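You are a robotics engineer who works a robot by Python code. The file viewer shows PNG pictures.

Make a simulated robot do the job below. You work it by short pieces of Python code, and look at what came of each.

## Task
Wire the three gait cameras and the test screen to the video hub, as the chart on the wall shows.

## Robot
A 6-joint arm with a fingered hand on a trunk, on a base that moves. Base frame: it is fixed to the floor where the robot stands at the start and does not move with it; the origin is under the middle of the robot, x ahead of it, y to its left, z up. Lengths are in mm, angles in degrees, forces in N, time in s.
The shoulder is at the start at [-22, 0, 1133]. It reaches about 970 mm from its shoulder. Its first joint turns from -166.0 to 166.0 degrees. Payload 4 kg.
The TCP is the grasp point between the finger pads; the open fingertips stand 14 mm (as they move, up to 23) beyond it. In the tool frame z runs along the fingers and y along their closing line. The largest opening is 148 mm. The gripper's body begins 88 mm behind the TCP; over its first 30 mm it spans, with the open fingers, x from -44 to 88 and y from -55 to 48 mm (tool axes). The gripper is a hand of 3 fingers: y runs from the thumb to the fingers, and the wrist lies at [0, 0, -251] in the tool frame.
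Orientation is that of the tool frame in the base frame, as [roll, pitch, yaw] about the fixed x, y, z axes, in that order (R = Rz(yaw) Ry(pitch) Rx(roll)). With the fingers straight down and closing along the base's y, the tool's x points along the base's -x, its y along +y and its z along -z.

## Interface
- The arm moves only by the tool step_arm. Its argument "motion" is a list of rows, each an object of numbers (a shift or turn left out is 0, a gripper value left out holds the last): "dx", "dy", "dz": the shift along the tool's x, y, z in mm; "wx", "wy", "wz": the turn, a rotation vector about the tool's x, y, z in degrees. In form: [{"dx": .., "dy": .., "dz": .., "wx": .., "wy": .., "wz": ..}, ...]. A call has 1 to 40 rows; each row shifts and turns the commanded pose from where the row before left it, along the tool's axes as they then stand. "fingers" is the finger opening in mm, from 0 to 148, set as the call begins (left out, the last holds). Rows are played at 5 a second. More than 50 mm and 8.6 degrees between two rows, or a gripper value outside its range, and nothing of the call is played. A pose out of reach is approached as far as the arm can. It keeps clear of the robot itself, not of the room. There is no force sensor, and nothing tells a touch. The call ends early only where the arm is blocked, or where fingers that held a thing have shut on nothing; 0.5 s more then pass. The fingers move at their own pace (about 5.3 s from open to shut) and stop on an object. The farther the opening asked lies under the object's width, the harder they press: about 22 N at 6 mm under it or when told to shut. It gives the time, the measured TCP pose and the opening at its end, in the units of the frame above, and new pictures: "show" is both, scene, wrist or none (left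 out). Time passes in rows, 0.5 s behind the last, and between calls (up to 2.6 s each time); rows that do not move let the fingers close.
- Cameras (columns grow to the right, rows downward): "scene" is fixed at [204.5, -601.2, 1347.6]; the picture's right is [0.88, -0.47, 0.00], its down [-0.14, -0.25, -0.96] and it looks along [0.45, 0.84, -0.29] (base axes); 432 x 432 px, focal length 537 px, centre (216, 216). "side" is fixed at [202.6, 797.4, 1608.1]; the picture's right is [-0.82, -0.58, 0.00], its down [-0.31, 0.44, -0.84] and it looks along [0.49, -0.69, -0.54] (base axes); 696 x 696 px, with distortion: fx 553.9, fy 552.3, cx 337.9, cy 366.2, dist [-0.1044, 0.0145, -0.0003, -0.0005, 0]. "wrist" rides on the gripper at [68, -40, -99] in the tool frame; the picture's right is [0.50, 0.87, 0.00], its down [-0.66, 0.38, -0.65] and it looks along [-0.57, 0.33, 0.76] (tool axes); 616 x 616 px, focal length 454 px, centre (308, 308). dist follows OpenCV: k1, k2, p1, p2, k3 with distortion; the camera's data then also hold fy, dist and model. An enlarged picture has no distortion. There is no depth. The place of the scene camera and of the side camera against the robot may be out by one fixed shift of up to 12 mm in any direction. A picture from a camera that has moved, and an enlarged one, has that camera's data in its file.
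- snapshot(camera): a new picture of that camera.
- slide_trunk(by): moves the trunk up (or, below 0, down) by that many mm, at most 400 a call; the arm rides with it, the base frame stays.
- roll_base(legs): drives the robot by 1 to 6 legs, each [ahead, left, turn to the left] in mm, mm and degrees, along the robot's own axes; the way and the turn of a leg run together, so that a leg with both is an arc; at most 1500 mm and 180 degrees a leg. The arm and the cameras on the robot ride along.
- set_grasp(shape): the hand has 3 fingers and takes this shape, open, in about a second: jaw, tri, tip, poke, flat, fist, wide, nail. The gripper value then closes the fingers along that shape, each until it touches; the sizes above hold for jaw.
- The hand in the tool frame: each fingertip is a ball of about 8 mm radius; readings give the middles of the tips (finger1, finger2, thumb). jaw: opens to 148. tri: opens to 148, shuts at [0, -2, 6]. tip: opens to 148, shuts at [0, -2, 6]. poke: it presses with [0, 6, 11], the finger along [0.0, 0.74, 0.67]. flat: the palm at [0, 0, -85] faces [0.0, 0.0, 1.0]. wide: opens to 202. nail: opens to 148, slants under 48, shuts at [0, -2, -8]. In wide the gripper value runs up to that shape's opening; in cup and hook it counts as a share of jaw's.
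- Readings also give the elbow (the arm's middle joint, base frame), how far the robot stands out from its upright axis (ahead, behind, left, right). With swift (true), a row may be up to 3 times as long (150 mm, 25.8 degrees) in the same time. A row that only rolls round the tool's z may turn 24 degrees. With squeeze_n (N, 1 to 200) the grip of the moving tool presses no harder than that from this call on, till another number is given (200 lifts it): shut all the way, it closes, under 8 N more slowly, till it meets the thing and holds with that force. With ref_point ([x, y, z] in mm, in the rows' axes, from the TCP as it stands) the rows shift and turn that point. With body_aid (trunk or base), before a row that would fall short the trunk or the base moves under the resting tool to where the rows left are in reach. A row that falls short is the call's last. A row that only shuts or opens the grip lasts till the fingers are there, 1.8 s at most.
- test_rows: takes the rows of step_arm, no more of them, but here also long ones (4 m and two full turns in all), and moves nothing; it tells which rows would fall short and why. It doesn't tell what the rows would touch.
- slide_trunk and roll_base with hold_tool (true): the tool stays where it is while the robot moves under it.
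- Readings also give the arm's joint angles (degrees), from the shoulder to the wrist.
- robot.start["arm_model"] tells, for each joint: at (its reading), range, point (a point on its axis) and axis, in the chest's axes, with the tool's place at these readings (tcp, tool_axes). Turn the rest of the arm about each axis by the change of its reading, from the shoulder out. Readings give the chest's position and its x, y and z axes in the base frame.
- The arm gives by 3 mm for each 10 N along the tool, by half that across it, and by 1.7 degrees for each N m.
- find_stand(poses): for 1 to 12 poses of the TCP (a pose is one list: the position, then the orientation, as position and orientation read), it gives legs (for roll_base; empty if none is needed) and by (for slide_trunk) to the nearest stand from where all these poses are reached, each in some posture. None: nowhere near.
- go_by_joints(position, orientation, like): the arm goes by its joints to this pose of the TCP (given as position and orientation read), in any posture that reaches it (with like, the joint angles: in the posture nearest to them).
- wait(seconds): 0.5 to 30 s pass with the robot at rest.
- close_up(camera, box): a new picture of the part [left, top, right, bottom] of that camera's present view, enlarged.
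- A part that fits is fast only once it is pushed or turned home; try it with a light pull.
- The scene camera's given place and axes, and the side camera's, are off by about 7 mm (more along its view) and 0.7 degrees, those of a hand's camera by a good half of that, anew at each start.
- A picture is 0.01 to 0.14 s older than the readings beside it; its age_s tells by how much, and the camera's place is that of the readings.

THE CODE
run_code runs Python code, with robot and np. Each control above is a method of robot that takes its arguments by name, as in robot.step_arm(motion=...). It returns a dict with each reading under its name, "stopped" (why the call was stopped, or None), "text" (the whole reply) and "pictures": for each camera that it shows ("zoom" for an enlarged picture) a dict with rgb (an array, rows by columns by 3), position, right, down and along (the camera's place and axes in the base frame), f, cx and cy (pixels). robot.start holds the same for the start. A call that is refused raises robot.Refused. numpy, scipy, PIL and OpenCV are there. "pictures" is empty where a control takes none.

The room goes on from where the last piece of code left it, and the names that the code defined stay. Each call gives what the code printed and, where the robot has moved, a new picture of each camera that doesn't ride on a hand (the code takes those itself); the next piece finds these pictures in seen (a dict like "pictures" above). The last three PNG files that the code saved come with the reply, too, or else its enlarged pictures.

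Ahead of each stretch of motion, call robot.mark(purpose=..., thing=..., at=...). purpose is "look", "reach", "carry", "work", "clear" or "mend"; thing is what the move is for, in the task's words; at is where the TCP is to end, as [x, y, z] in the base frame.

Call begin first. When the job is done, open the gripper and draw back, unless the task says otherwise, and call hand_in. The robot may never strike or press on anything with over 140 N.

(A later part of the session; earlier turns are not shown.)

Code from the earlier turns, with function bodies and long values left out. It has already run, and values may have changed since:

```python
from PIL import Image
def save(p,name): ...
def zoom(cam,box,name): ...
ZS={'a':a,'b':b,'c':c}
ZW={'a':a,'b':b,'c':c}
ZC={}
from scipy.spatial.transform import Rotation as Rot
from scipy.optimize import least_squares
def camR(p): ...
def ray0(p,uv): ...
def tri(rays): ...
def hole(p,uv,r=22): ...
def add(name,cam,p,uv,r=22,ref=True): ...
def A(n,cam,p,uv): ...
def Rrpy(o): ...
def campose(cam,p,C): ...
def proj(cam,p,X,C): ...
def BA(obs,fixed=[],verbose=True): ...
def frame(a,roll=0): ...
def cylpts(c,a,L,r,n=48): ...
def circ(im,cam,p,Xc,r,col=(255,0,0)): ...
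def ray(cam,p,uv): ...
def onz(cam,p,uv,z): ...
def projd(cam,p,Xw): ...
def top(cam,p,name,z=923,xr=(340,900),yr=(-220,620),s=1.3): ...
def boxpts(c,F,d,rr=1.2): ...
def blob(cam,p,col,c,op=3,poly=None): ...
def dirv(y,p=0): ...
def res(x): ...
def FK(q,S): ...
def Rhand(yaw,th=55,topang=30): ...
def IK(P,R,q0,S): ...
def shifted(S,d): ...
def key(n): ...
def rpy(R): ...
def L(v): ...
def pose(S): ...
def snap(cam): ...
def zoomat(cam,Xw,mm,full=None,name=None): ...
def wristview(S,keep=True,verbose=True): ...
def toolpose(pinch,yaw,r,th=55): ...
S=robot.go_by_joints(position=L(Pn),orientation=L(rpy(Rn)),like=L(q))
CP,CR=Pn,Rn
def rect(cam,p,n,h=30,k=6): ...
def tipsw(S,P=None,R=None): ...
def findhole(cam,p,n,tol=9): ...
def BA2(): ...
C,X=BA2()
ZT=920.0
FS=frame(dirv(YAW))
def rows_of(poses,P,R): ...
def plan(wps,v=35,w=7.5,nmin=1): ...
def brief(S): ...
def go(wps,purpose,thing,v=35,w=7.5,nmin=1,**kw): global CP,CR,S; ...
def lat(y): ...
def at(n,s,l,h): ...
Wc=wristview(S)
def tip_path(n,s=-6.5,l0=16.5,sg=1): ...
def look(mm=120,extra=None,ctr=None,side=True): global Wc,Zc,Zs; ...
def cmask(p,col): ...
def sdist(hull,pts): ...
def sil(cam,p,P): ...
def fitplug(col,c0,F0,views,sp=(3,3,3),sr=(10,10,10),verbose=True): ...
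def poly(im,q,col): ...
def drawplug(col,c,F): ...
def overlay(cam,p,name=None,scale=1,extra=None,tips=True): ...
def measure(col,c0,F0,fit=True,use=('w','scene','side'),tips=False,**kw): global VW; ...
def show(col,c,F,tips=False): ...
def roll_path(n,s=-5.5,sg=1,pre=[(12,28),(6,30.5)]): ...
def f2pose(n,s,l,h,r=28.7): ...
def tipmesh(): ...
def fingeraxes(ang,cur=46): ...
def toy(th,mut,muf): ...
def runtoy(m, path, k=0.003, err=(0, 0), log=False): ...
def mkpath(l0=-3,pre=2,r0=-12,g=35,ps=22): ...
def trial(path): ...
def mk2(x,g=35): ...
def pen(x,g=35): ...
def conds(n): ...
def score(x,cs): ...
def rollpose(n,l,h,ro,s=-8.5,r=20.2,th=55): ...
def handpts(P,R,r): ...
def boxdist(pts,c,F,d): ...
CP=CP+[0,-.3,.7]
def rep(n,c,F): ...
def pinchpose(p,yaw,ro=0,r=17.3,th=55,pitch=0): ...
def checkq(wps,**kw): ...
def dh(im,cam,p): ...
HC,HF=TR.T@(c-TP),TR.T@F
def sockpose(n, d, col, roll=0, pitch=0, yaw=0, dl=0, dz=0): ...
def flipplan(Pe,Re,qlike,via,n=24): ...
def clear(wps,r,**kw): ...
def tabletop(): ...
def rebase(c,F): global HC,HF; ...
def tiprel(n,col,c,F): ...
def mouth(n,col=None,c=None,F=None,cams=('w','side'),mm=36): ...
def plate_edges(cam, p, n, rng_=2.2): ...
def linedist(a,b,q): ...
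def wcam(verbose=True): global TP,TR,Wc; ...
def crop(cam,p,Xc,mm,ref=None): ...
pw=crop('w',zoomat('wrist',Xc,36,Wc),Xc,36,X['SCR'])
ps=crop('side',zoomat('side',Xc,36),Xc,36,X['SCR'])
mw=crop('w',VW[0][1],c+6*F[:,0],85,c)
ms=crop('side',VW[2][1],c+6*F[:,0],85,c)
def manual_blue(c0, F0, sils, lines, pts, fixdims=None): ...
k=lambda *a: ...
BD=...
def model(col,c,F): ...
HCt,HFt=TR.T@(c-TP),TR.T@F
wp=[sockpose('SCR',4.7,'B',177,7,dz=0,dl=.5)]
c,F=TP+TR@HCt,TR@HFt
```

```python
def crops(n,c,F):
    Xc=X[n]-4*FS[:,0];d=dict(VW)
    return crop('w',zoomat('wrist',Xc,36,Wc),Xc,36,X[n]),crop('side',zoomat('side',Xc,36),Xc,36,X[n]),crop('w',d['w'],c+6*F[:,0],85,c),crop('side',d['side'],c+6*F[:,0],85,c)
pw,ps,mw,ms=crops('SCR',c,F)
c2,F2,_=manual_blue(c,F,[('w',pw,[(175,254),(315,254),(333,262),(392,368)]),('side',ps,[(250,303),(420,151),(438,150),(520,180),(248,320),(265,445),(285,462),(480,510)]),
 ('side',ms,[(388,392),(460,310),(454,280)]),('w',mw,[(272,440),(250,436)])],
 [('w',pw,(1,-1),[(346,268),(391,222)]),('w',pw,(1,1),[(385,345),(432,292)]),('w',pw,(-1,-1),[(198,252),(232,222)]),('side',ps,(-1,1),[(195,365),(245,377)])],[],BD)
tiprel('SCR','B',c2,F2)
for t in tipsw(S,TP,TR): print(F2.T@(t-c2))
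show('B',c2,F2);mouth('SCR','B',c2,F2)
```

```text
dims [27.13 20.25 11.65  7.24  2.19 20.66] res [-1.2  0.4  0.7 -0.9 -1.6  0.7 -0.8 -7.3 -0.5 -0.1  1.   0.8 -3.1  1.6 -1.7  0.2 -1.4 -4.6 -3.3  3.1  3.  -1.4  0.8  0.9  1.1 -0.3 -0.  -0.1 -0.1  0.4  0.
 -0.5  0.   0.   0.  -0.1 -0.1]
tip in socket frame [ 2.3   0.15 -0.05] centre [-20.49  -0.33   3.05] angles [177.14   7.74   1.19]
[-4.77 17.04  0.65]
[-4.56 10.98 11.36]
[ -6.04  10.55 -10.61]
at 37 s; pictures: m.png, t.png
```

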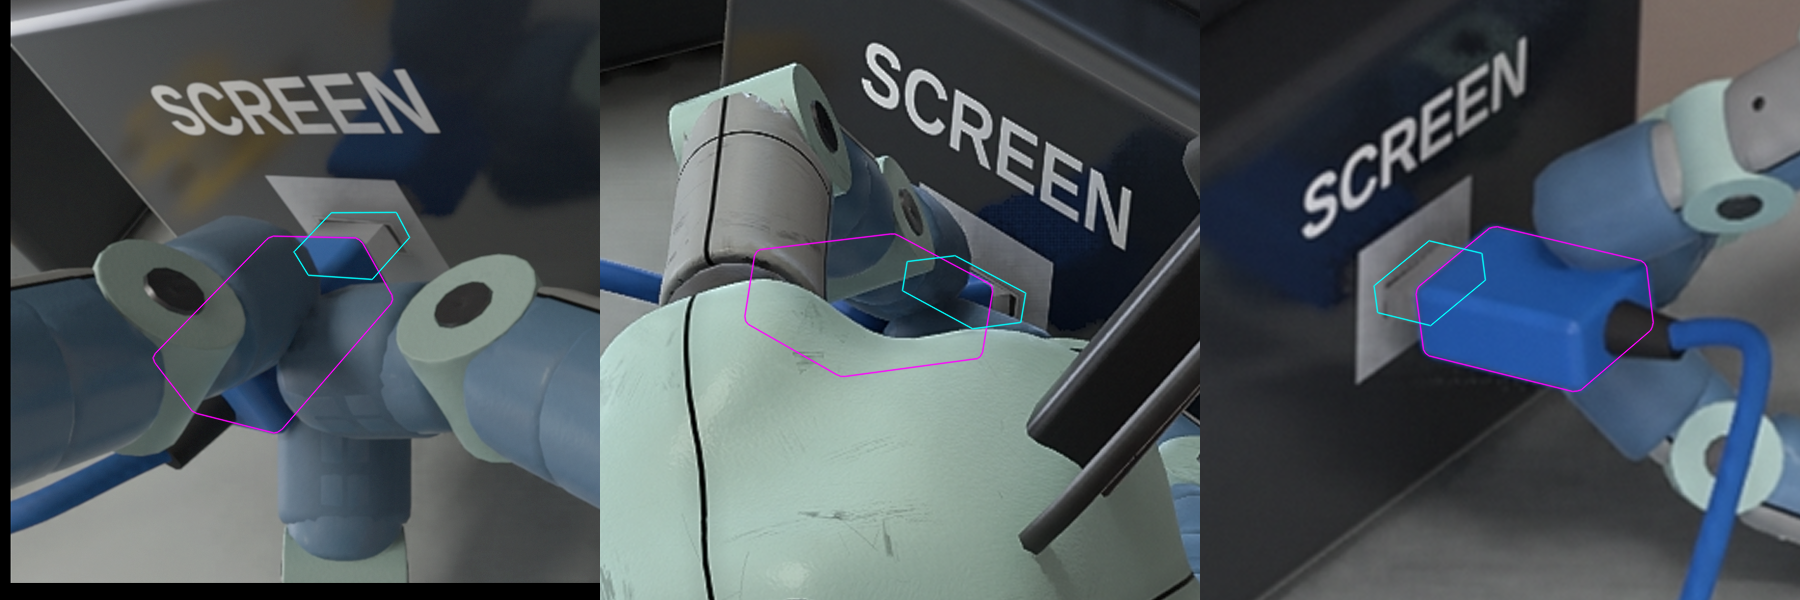

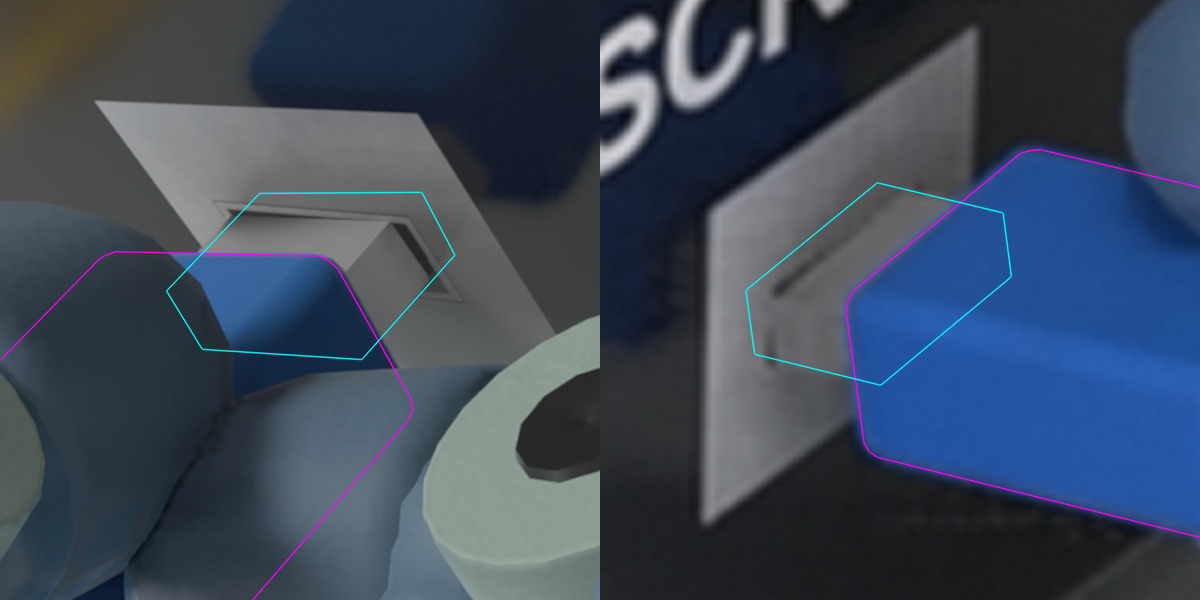

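```python
HCt,HFt=TR.T@(c2-TP),TR.T@F2
wp=[sockpose('SCR',4.5,'B',180,7,dz=0,dl=.5),sockpose('SCR',7.7,'B',180.5,7,dz=-.2,dl=.5)];print(handpts(*wp[-1],[0,12.7,12.7])[:,2].min()-ZT)
go(wp,'work','blue lead plug into SCREEN',v=1.5,w=1.5)
def held(n,col):
    c,F=measure(col,CP+CR@HC,CR@HF,fit=False);c,F=TP+TR@HCt,TR@HFt;tiprel(n,col,c,F);show(col,c,F);mouth(n,col,c,F);return c,F
c,F=held('SCR','B')
```

```text
9.398984724309344
t 37.9 stop None pos [ 747.5 -107.8  964.3] err [-4.13 -2.69  1.23] [-0.16  0.4   0.18] gap 11.5 tips [[-1.1, -0.3, -0.7], [-11.8, 6.5, 3.7], [-0.1, -12.8, 4.4]] q [39.9, 81.8, 0.0, 31.3, 95.3, 81.0, 35.0]
holes ['OUT'] edges [('OUT', 15), ('SCR', 12)] d [-0.13  0.34  0.35  0.1   0.11  0.1 ] maxres 1.4 true-cmd [-4.12 -1.84  1.2 ] [-0.26  0.4  -0.03]
tip in socket frame [ 3.35 -0.95  0.77] centre [-19.41  -1.51   4.08] angles [-179.36    8.26    1.41]
at 38 s; pictures: scene, side, m.png, t.png
```

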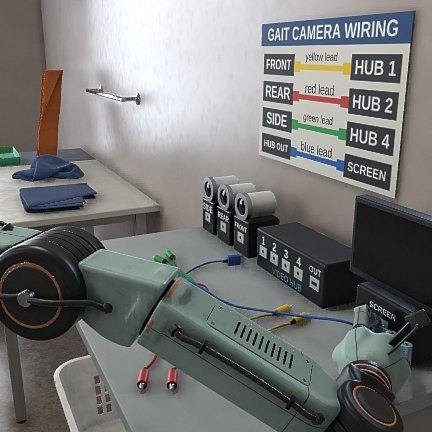

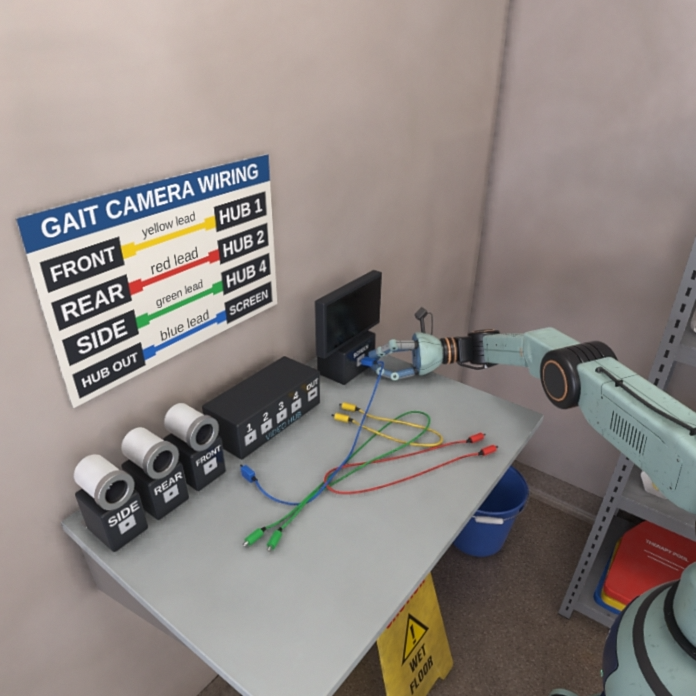

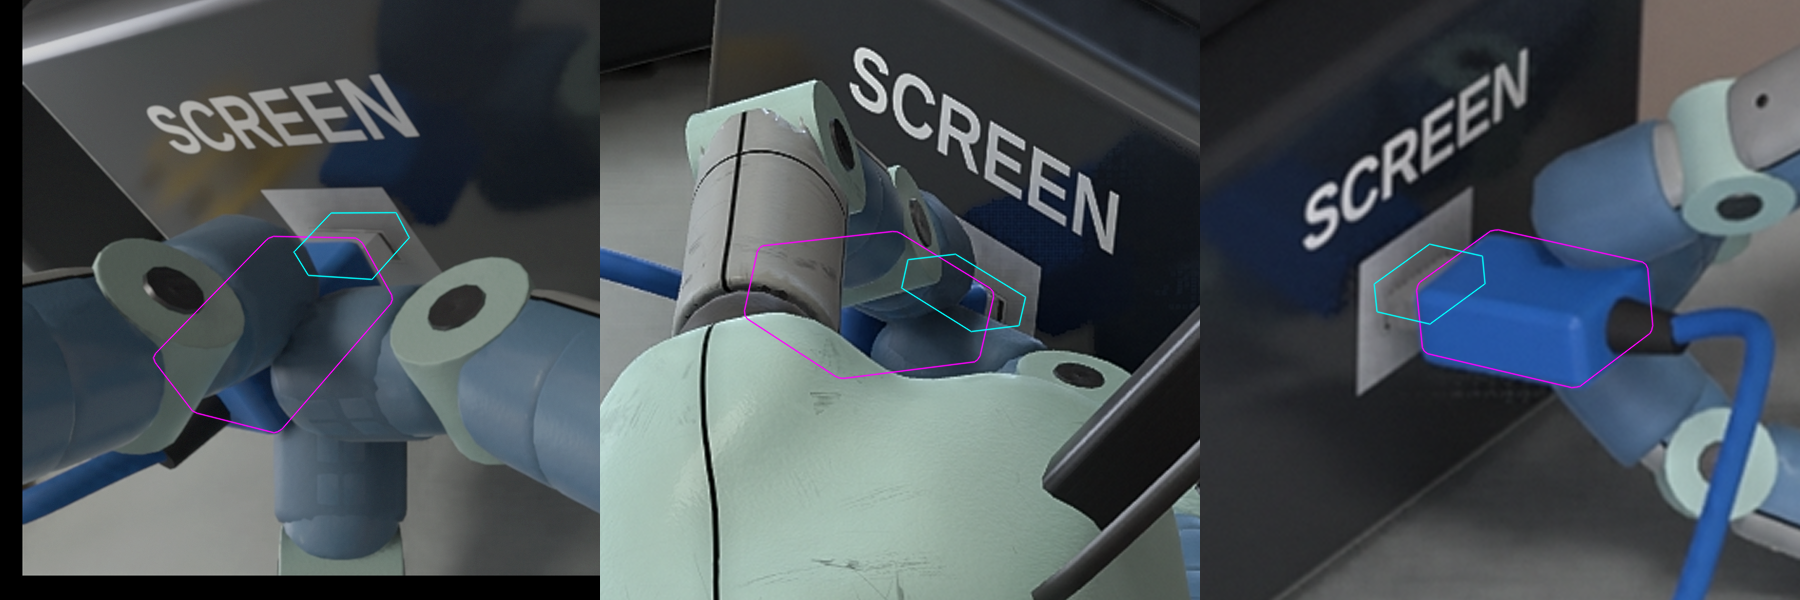

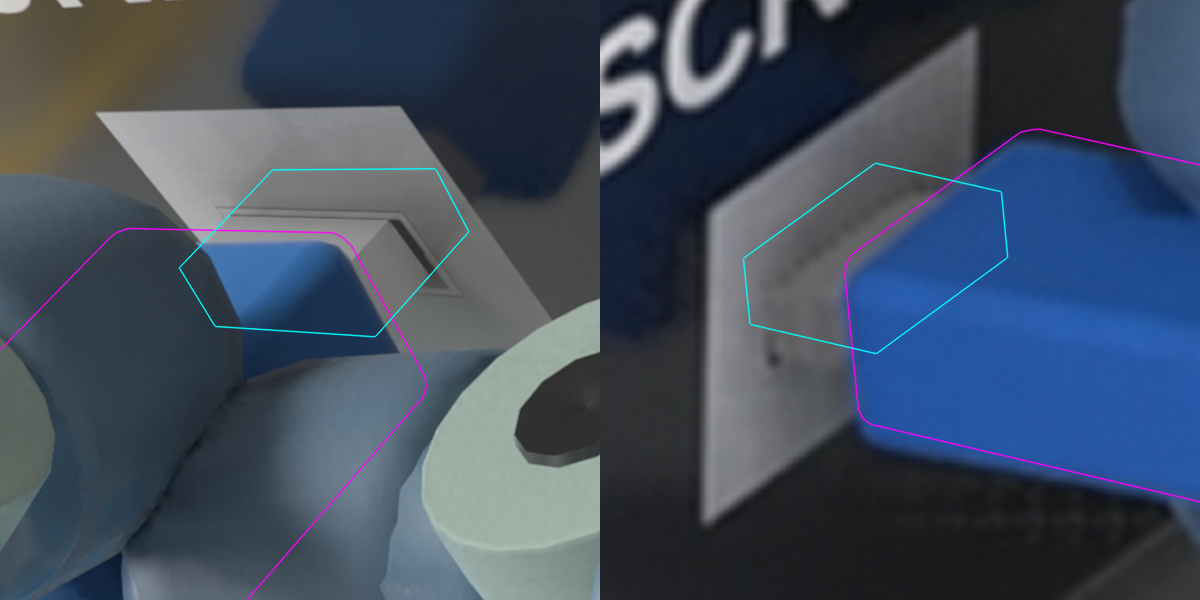

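```python
def pinchmid(P,R): t=np.array(S['fingertips']);return P+R@(t[1]+t[2])/2
def nudge(d=(0,0,0),roll=0,pitch=0,yaw=0,base=None):
    P,R=base or (CP,CR);m=pinchmid(P,R);Q=FS@Rrpy([roll,pitch,yaw])@FS.T
    return m+Q@(P-m)+FS@np.array(d,float),Q@R
print('pinch true',(pinchmid(TP,TR)-X['SCR'])@FS,'cmd',(pinchmid(CP,CR)-X['SCR'])@FS)
m=(pinchmid(CP,CR)-X['SCR'])@FS
wp=[nudge((-.5,0,-.2-m[2]),-3,6)];print(handpts(*wp[-1],[0,12.7,12.7])[:,2].min()-ZT)
go(wp,'work','blue lead plug into SCREEN',v=1.5,w=2)
c,F=held('SCR','B');print('pinch true',(pinchmid(TP,TR)-X['SCR'])@FS)
```

```text
pinch true [-25.06 -12.42   4.14] cmd [-21.03 -10.4    2.96]
12.198873844101513
t 39.3 stop None pos [ 747.5 -106.8  961.1] err [-3.68 -1.73  0.95] [ 0.01 -0.23  0.14] gap 11.6 tips [[-1.1, -0.3, -0.7], [-10.4, 6.7, 5.1], [-0.1, -12.8, 4.4]] q [39.8, 78.7, 0.0, 33.7, 89.8, 78.5, 38.2]
holes ['H1', 'H2', 'H4', 'OUT'] edges [('OUT', 5), ('SCR', 15)] d [ 1.07  0.35 -0.1  -0.05  0.05  0.  ] maxres 1.8 true-cmd [-2.99 -1.71  1.31] [-0.02 -0.23 -0.05]
tip in socket frame [ 3.48 -0.94 -5.46] centre [-18.86  -1.33  -0.01] angles [177.97  13.7    1.02]
pinch true [-23.44 -12.24   1.18]
at 39 s; pictures: scene, side, m.png, t.png
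```

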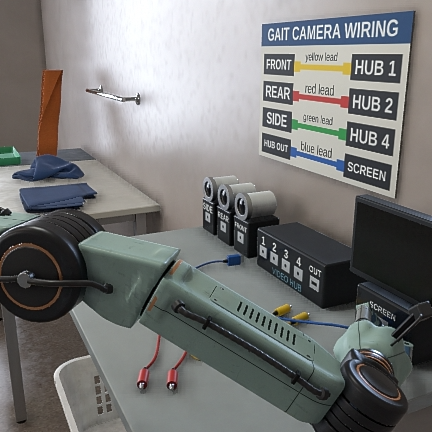

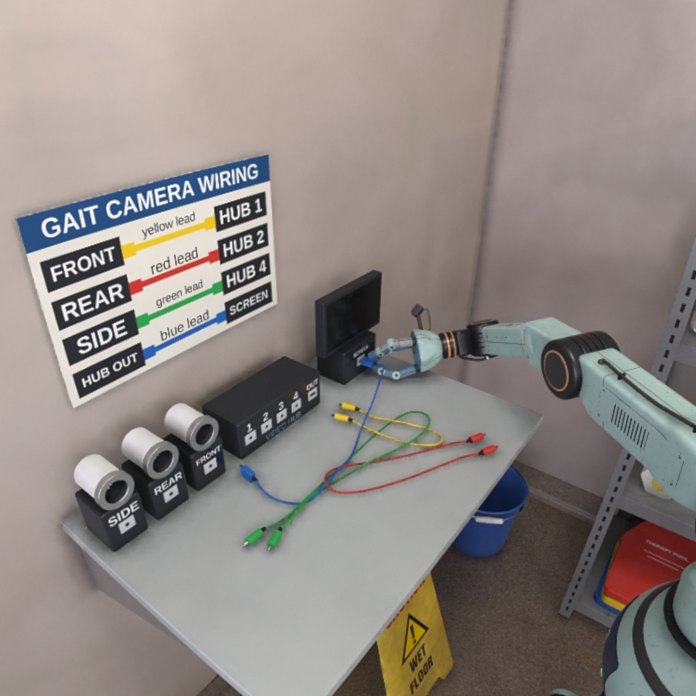

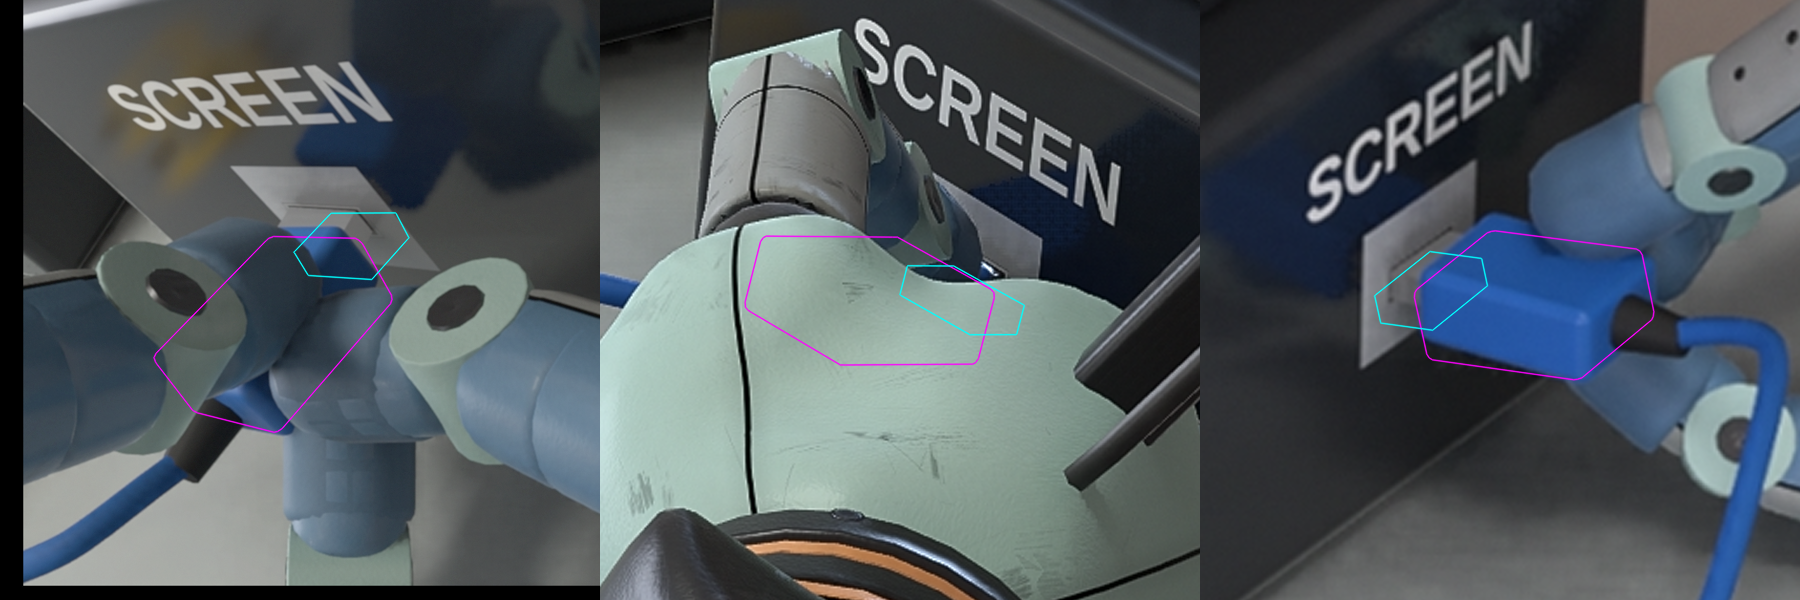

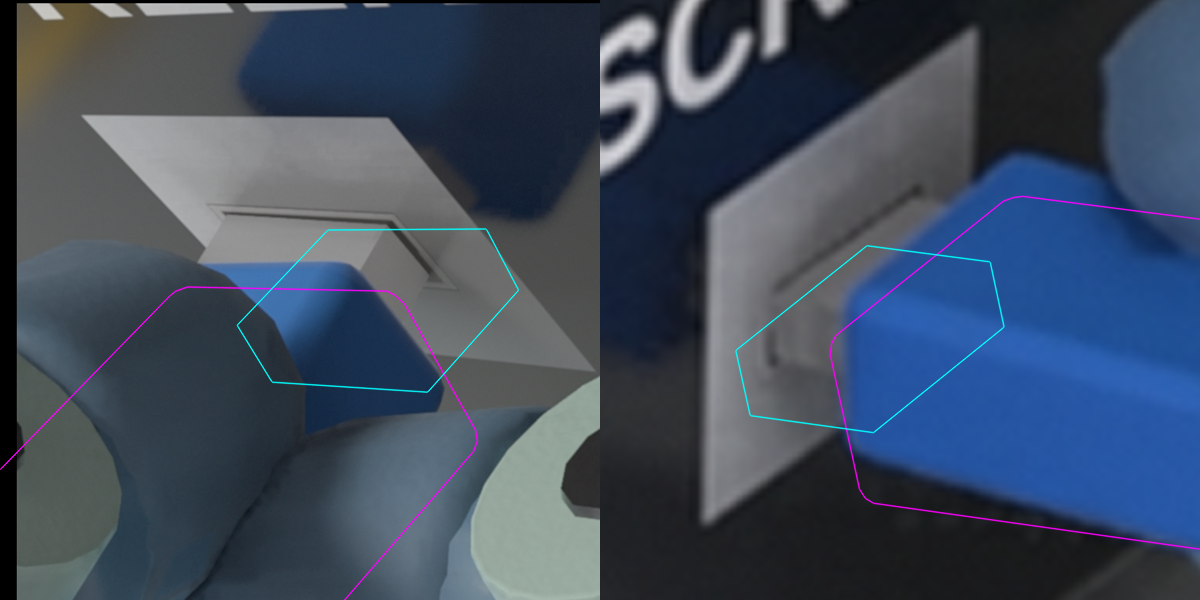

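```python
wp=[nudge((0.5,1.5,-.7),0,.5),nudge((5,2.5,-1),0,1)];print(handpts(*wp[-1],[0,12.7,12.7])[:,2].min()-ZT)
go(wp,'work','blue lead plug into SCREEN',v=1.5,w=2,fingers=6,squeeze_n=20)
def seated(n,col,d=0,roll=180):
    c=X[n]-(13.55 if col=='B' else 14.2)*FS[:,0]+(.3+d)*FS[:,0];F=frame(FS[:,0],roll)
    measure(col,c,F,fit=False);mouth(n,col,c,F,cams=('w','scene','side'));print('pinch true',(pinchmid(TP,TR)-X[n])@FS,'cmd',(pinchmid(CP,CR)-X[n])@FS);return c,F
c,F=seated('SCR','B')
```

```text
12.071316786758985
t 41.1 stop None pos [ 755.1 -104.3  959.5] err [-1.19 -1.51  0.36] [ 0.22 -0.07  0.15] gap 9.4 tips [[1.4, 0.1, 2.2], [-7.5, 8.4, 4.9], [-0.1, -12.8, 4.4]] q [39.2, 80.4, 0.0, 29.8, 88.9, 77.8, 41.5]
holes ['H4', 'OUT'] edges [('OUT', 5), ('SCR', 8)] d [-0.13  0.83 -0.77  0.05  0.12  0.15] maxres 1.7 true-cmd [-0.29 -0.51 -0.24] [ 0.19 -0.06  0.01]
pinch true [-14.77  -9.74  -1.49] cmd [-14.5   -9.22  -1.27]
at 41 s; pictures: scene, side, m.png, t.png
```

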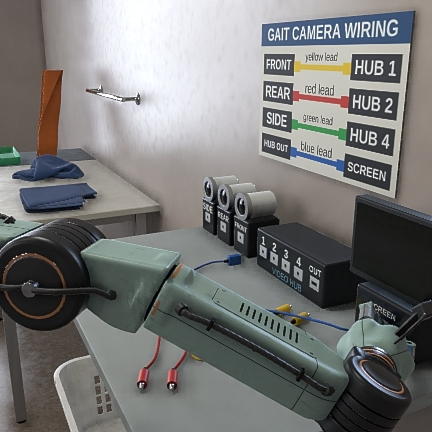

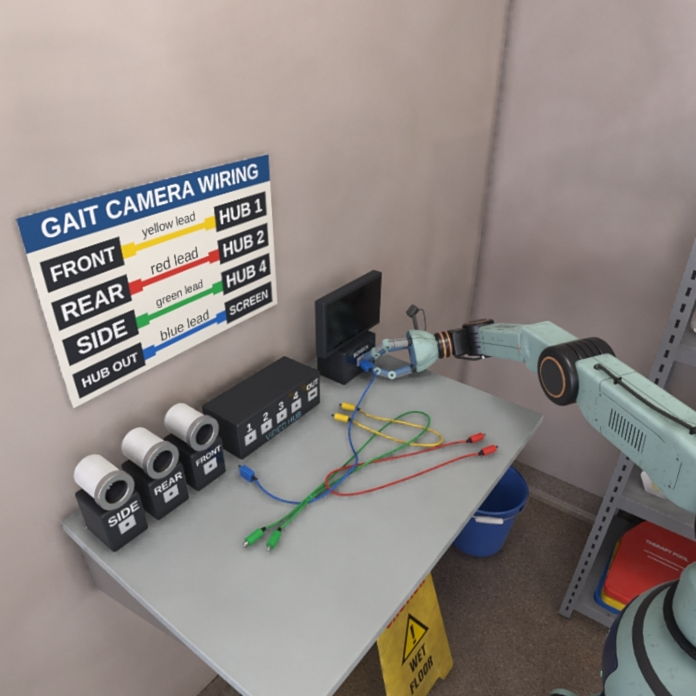

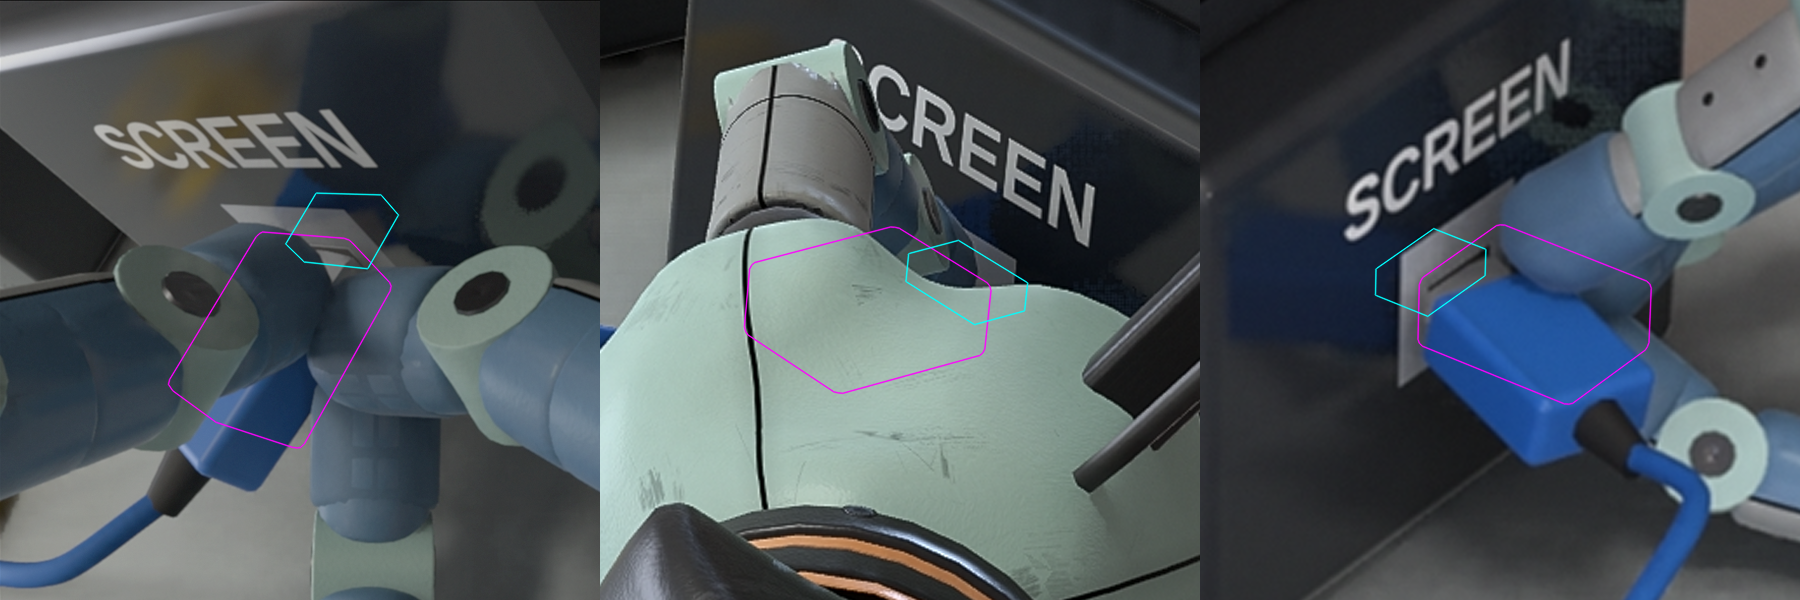

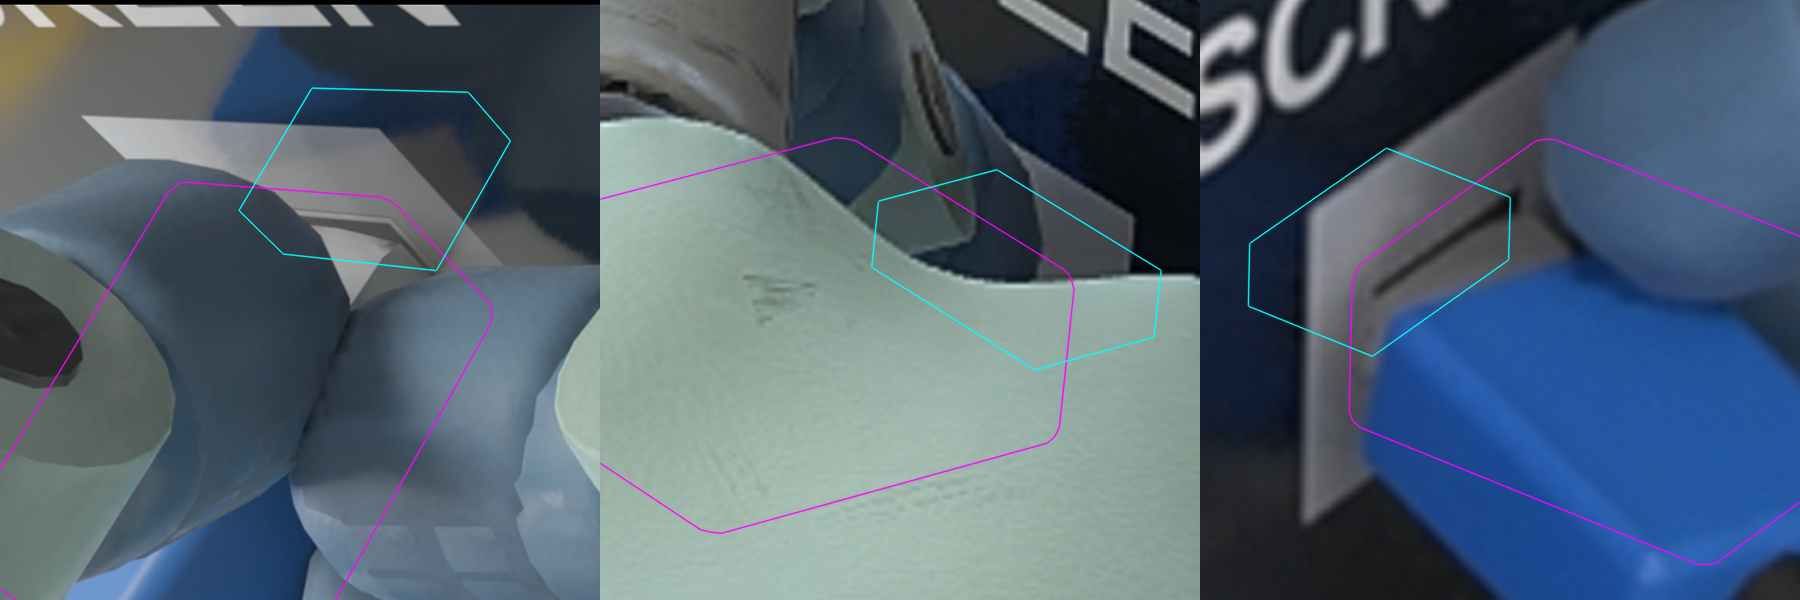

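```python
def enh(im,g=.7): 
    im=np.asarray(im).astype(float);lo_,hi_=np.percentile(im,[1,99.5]);return (255*np.clip((im-lo_)/(hi_-lo_),0,1)**g).astype(np.uint8)
r1=rect('scene',ZC['scr'],'SCR',12,25)[0];r2=rect('scene',zoomat('scene',X['OUT'],30),'OUT',12,25)[0];r3=rect('side',zoomat('side',X['OUT'],30),'OUT',12,25)[0]
Image.fromarray(np.hstack([enh(r1),enh(r2),enh(r3)])).save('z1.png')
b1=np.array([730.3,265,930.5])+18*dirv(-25.9);b2=np.array([748,301.9,930.3])+18*dirv(-25.9)
rowsI=[]
for b in(b1,b2): rowsI.append(np.hstack([enh(crop(cam,p,b,26)['rgb'],1) for cam,p in[('scene',ZC['cams']),('wrist',ZW['blu']),('side',ZS['a'])]]))
Image.fromarray(np.vstack(rowsI)).save('z2.png')
Image.fromarray(np.hstack([enh(crop('w',zoomat('wrist',X['SCR']-3*FS[:,1],20,Wc),X['SCR']-4*FS[:,1],16)['rgb']),enh(crop('scene',zoomat('scene',b2,30),b2+[-3,3,0],45)['rgb'],1),enh(crop('side',zoomat('side',b2,30),b2+[-3,3,0],45)['rgb'],1)])).save('z3.png')
```

```text
at 41 s; pictures: z1.png, z2.png, z3.png
```

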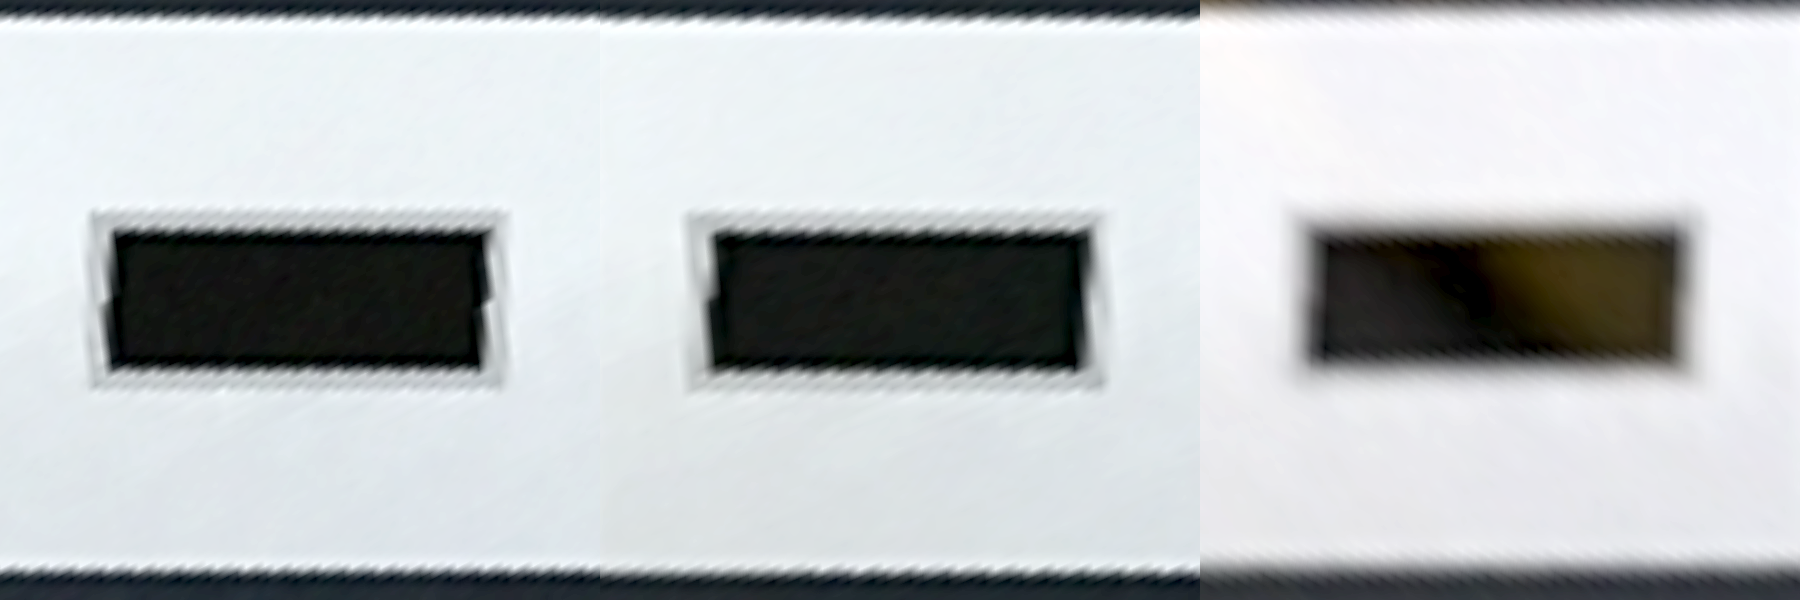

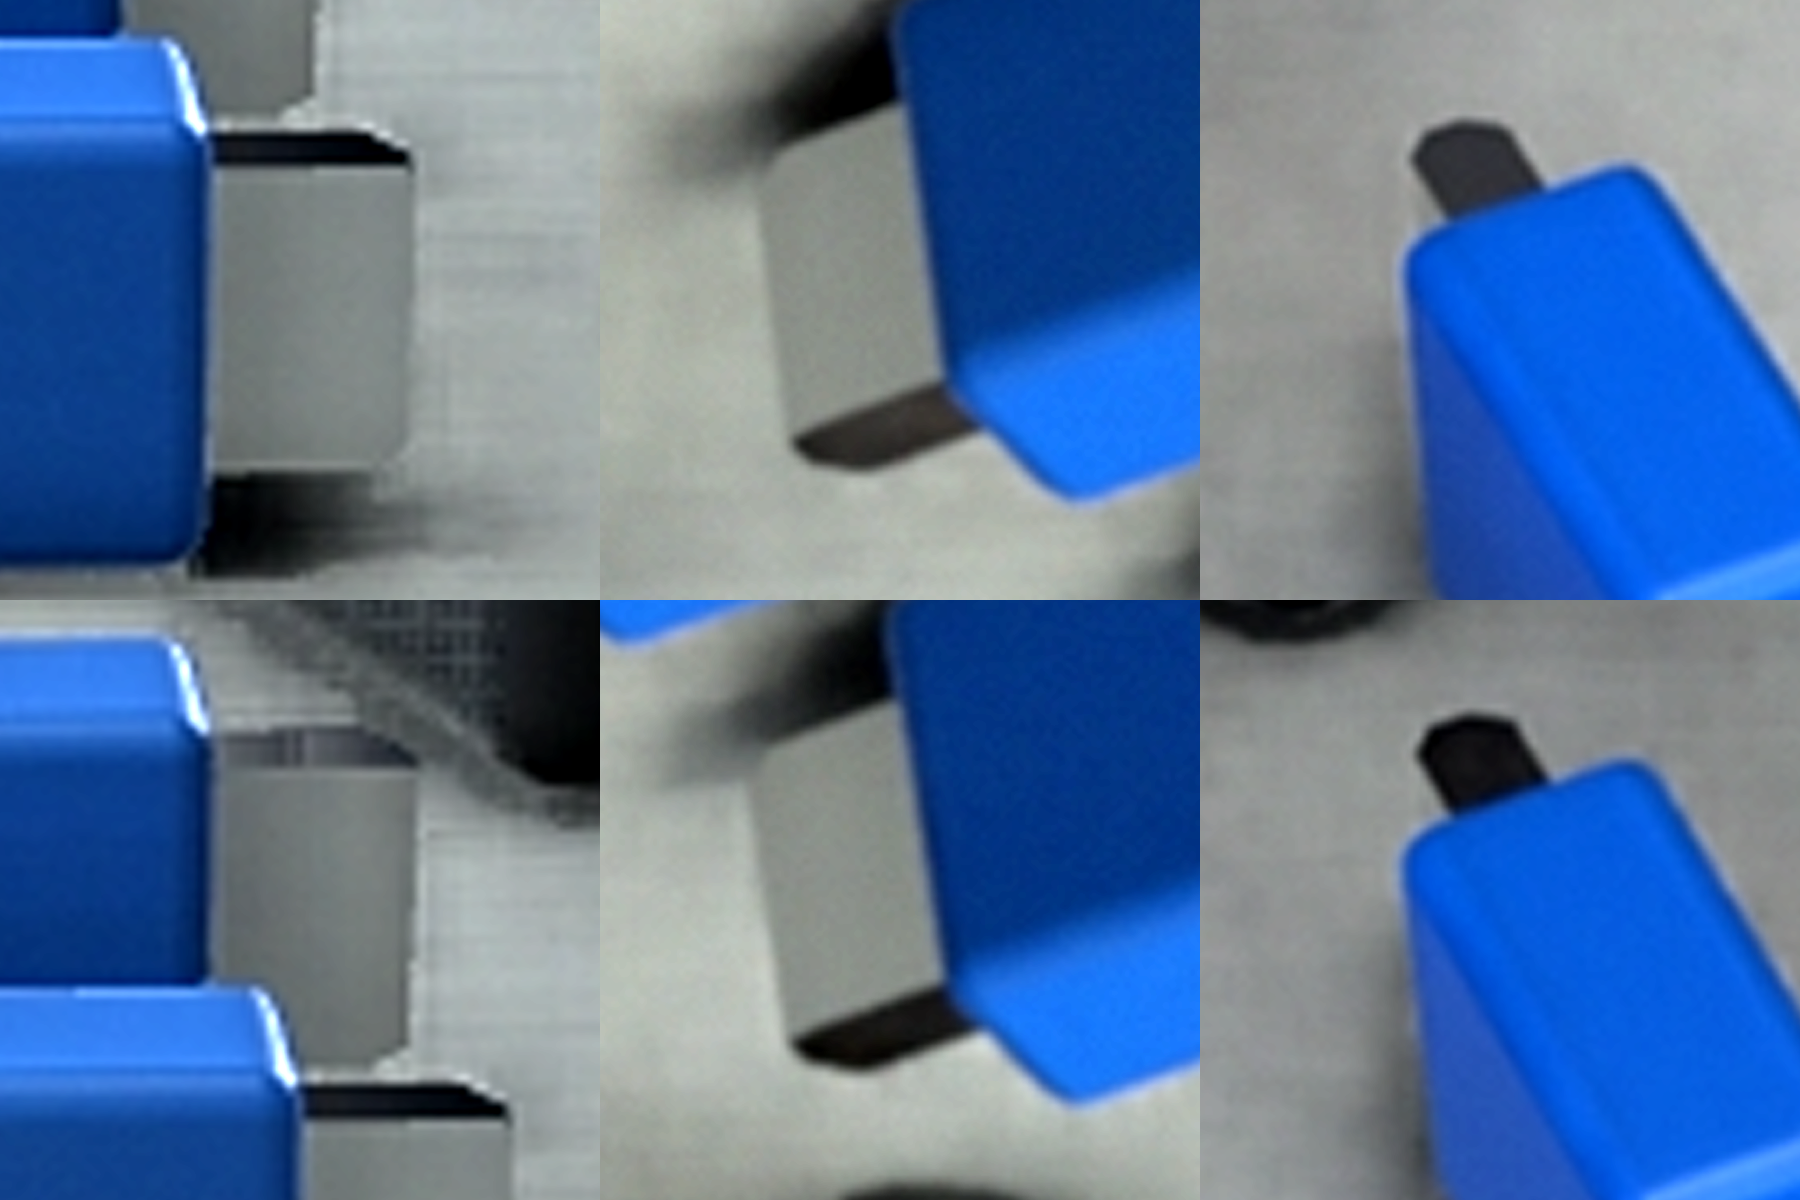

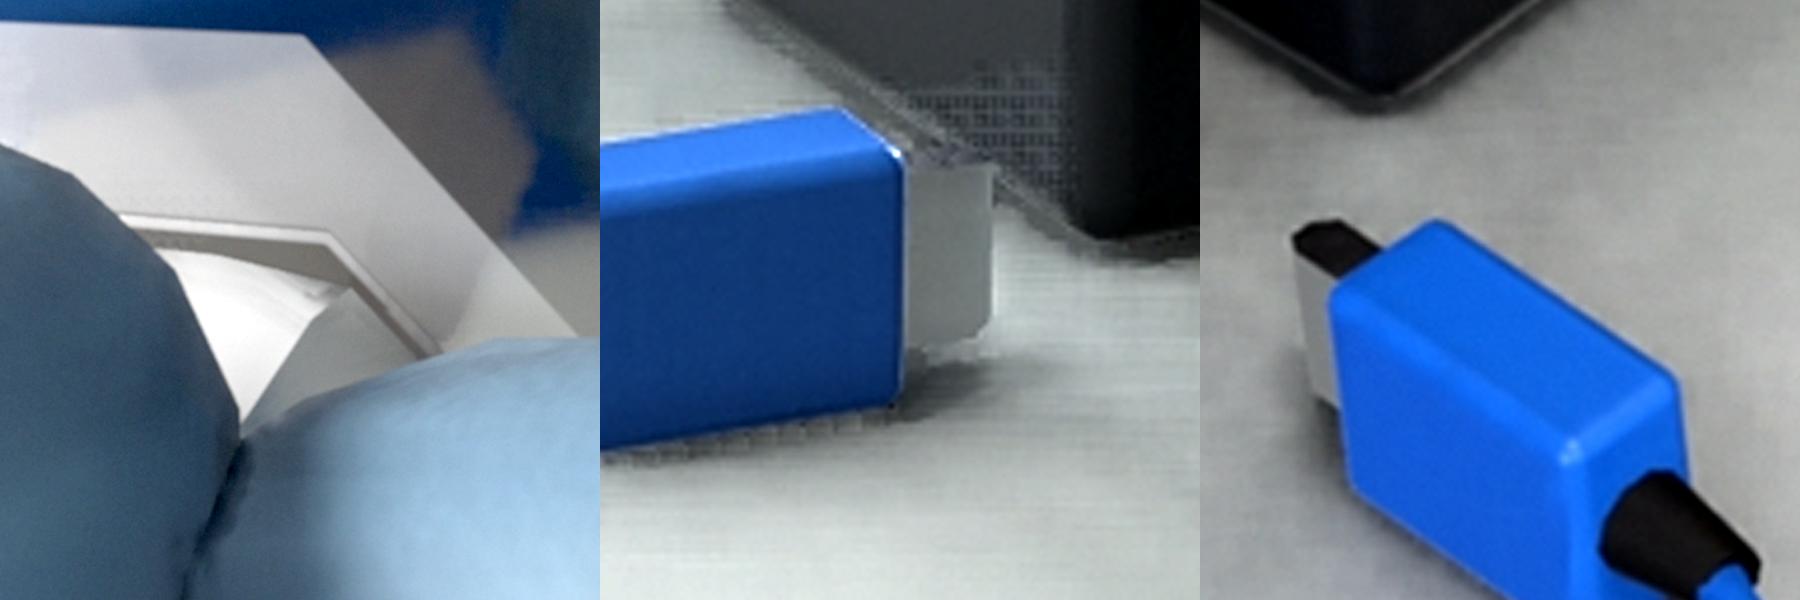

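```python
pw,ps,mw,ms=crops('SCR',c,F)
c2,F2,_=manual_blue(X['SCR']+FS@[-21,2,-6],FS@Rrpy([192,-16,-6]),[('side',ps,[(185,330),(205,310),(365,265),(160,450),(290,590),(590,350)]),
 ('side',ms,[(335,465),(322,461),(440,430),(452,372),(447,360)]),('w',mw,[(248,490),(183,462),(181,450),(212,410),(305,410)])],
 [],[('w',pw,(1,-1),np.array([377,258.]))],BD)
tiprel('SCR','B',c2,F2)
for t in tipsw(S,TP,TR): print(F2.T@(t-c2))
show('B',c2,F2,True)
overlay('side',zoomat('side',c-[30,10,20],100),'z1.png',1.5,None,False);overlay('w',Wc,'w.png',1.5,None,False);
```

```text
dims [27.13 20.26 11.65  7.25  2.18 20.69] res [ -0.6   0.5  -2.6   1.8   0.2   7.5   0.1   1.9   1.4  -0.    3.1   0.1   7.5  -0.9 -72.3  -3.6  -0.5   1.1  -0.    0.2   0.1  -0.    0.    0.4   0.8   1.5
   1.   -1.2  -0.6   1.3]
tip in socket frame [ 2.85 -0.61  0.21] centre [-18.7    6.72  -3.1 ] angles [-177.63   -8.27  -18.78]
[13.05 19.11 -1.01]
[ 7.57 16.82  9.94]
[ 10.76  11.76 -11.7 ]
at 41 s; pictures: m.png, z1.png, w.png
```

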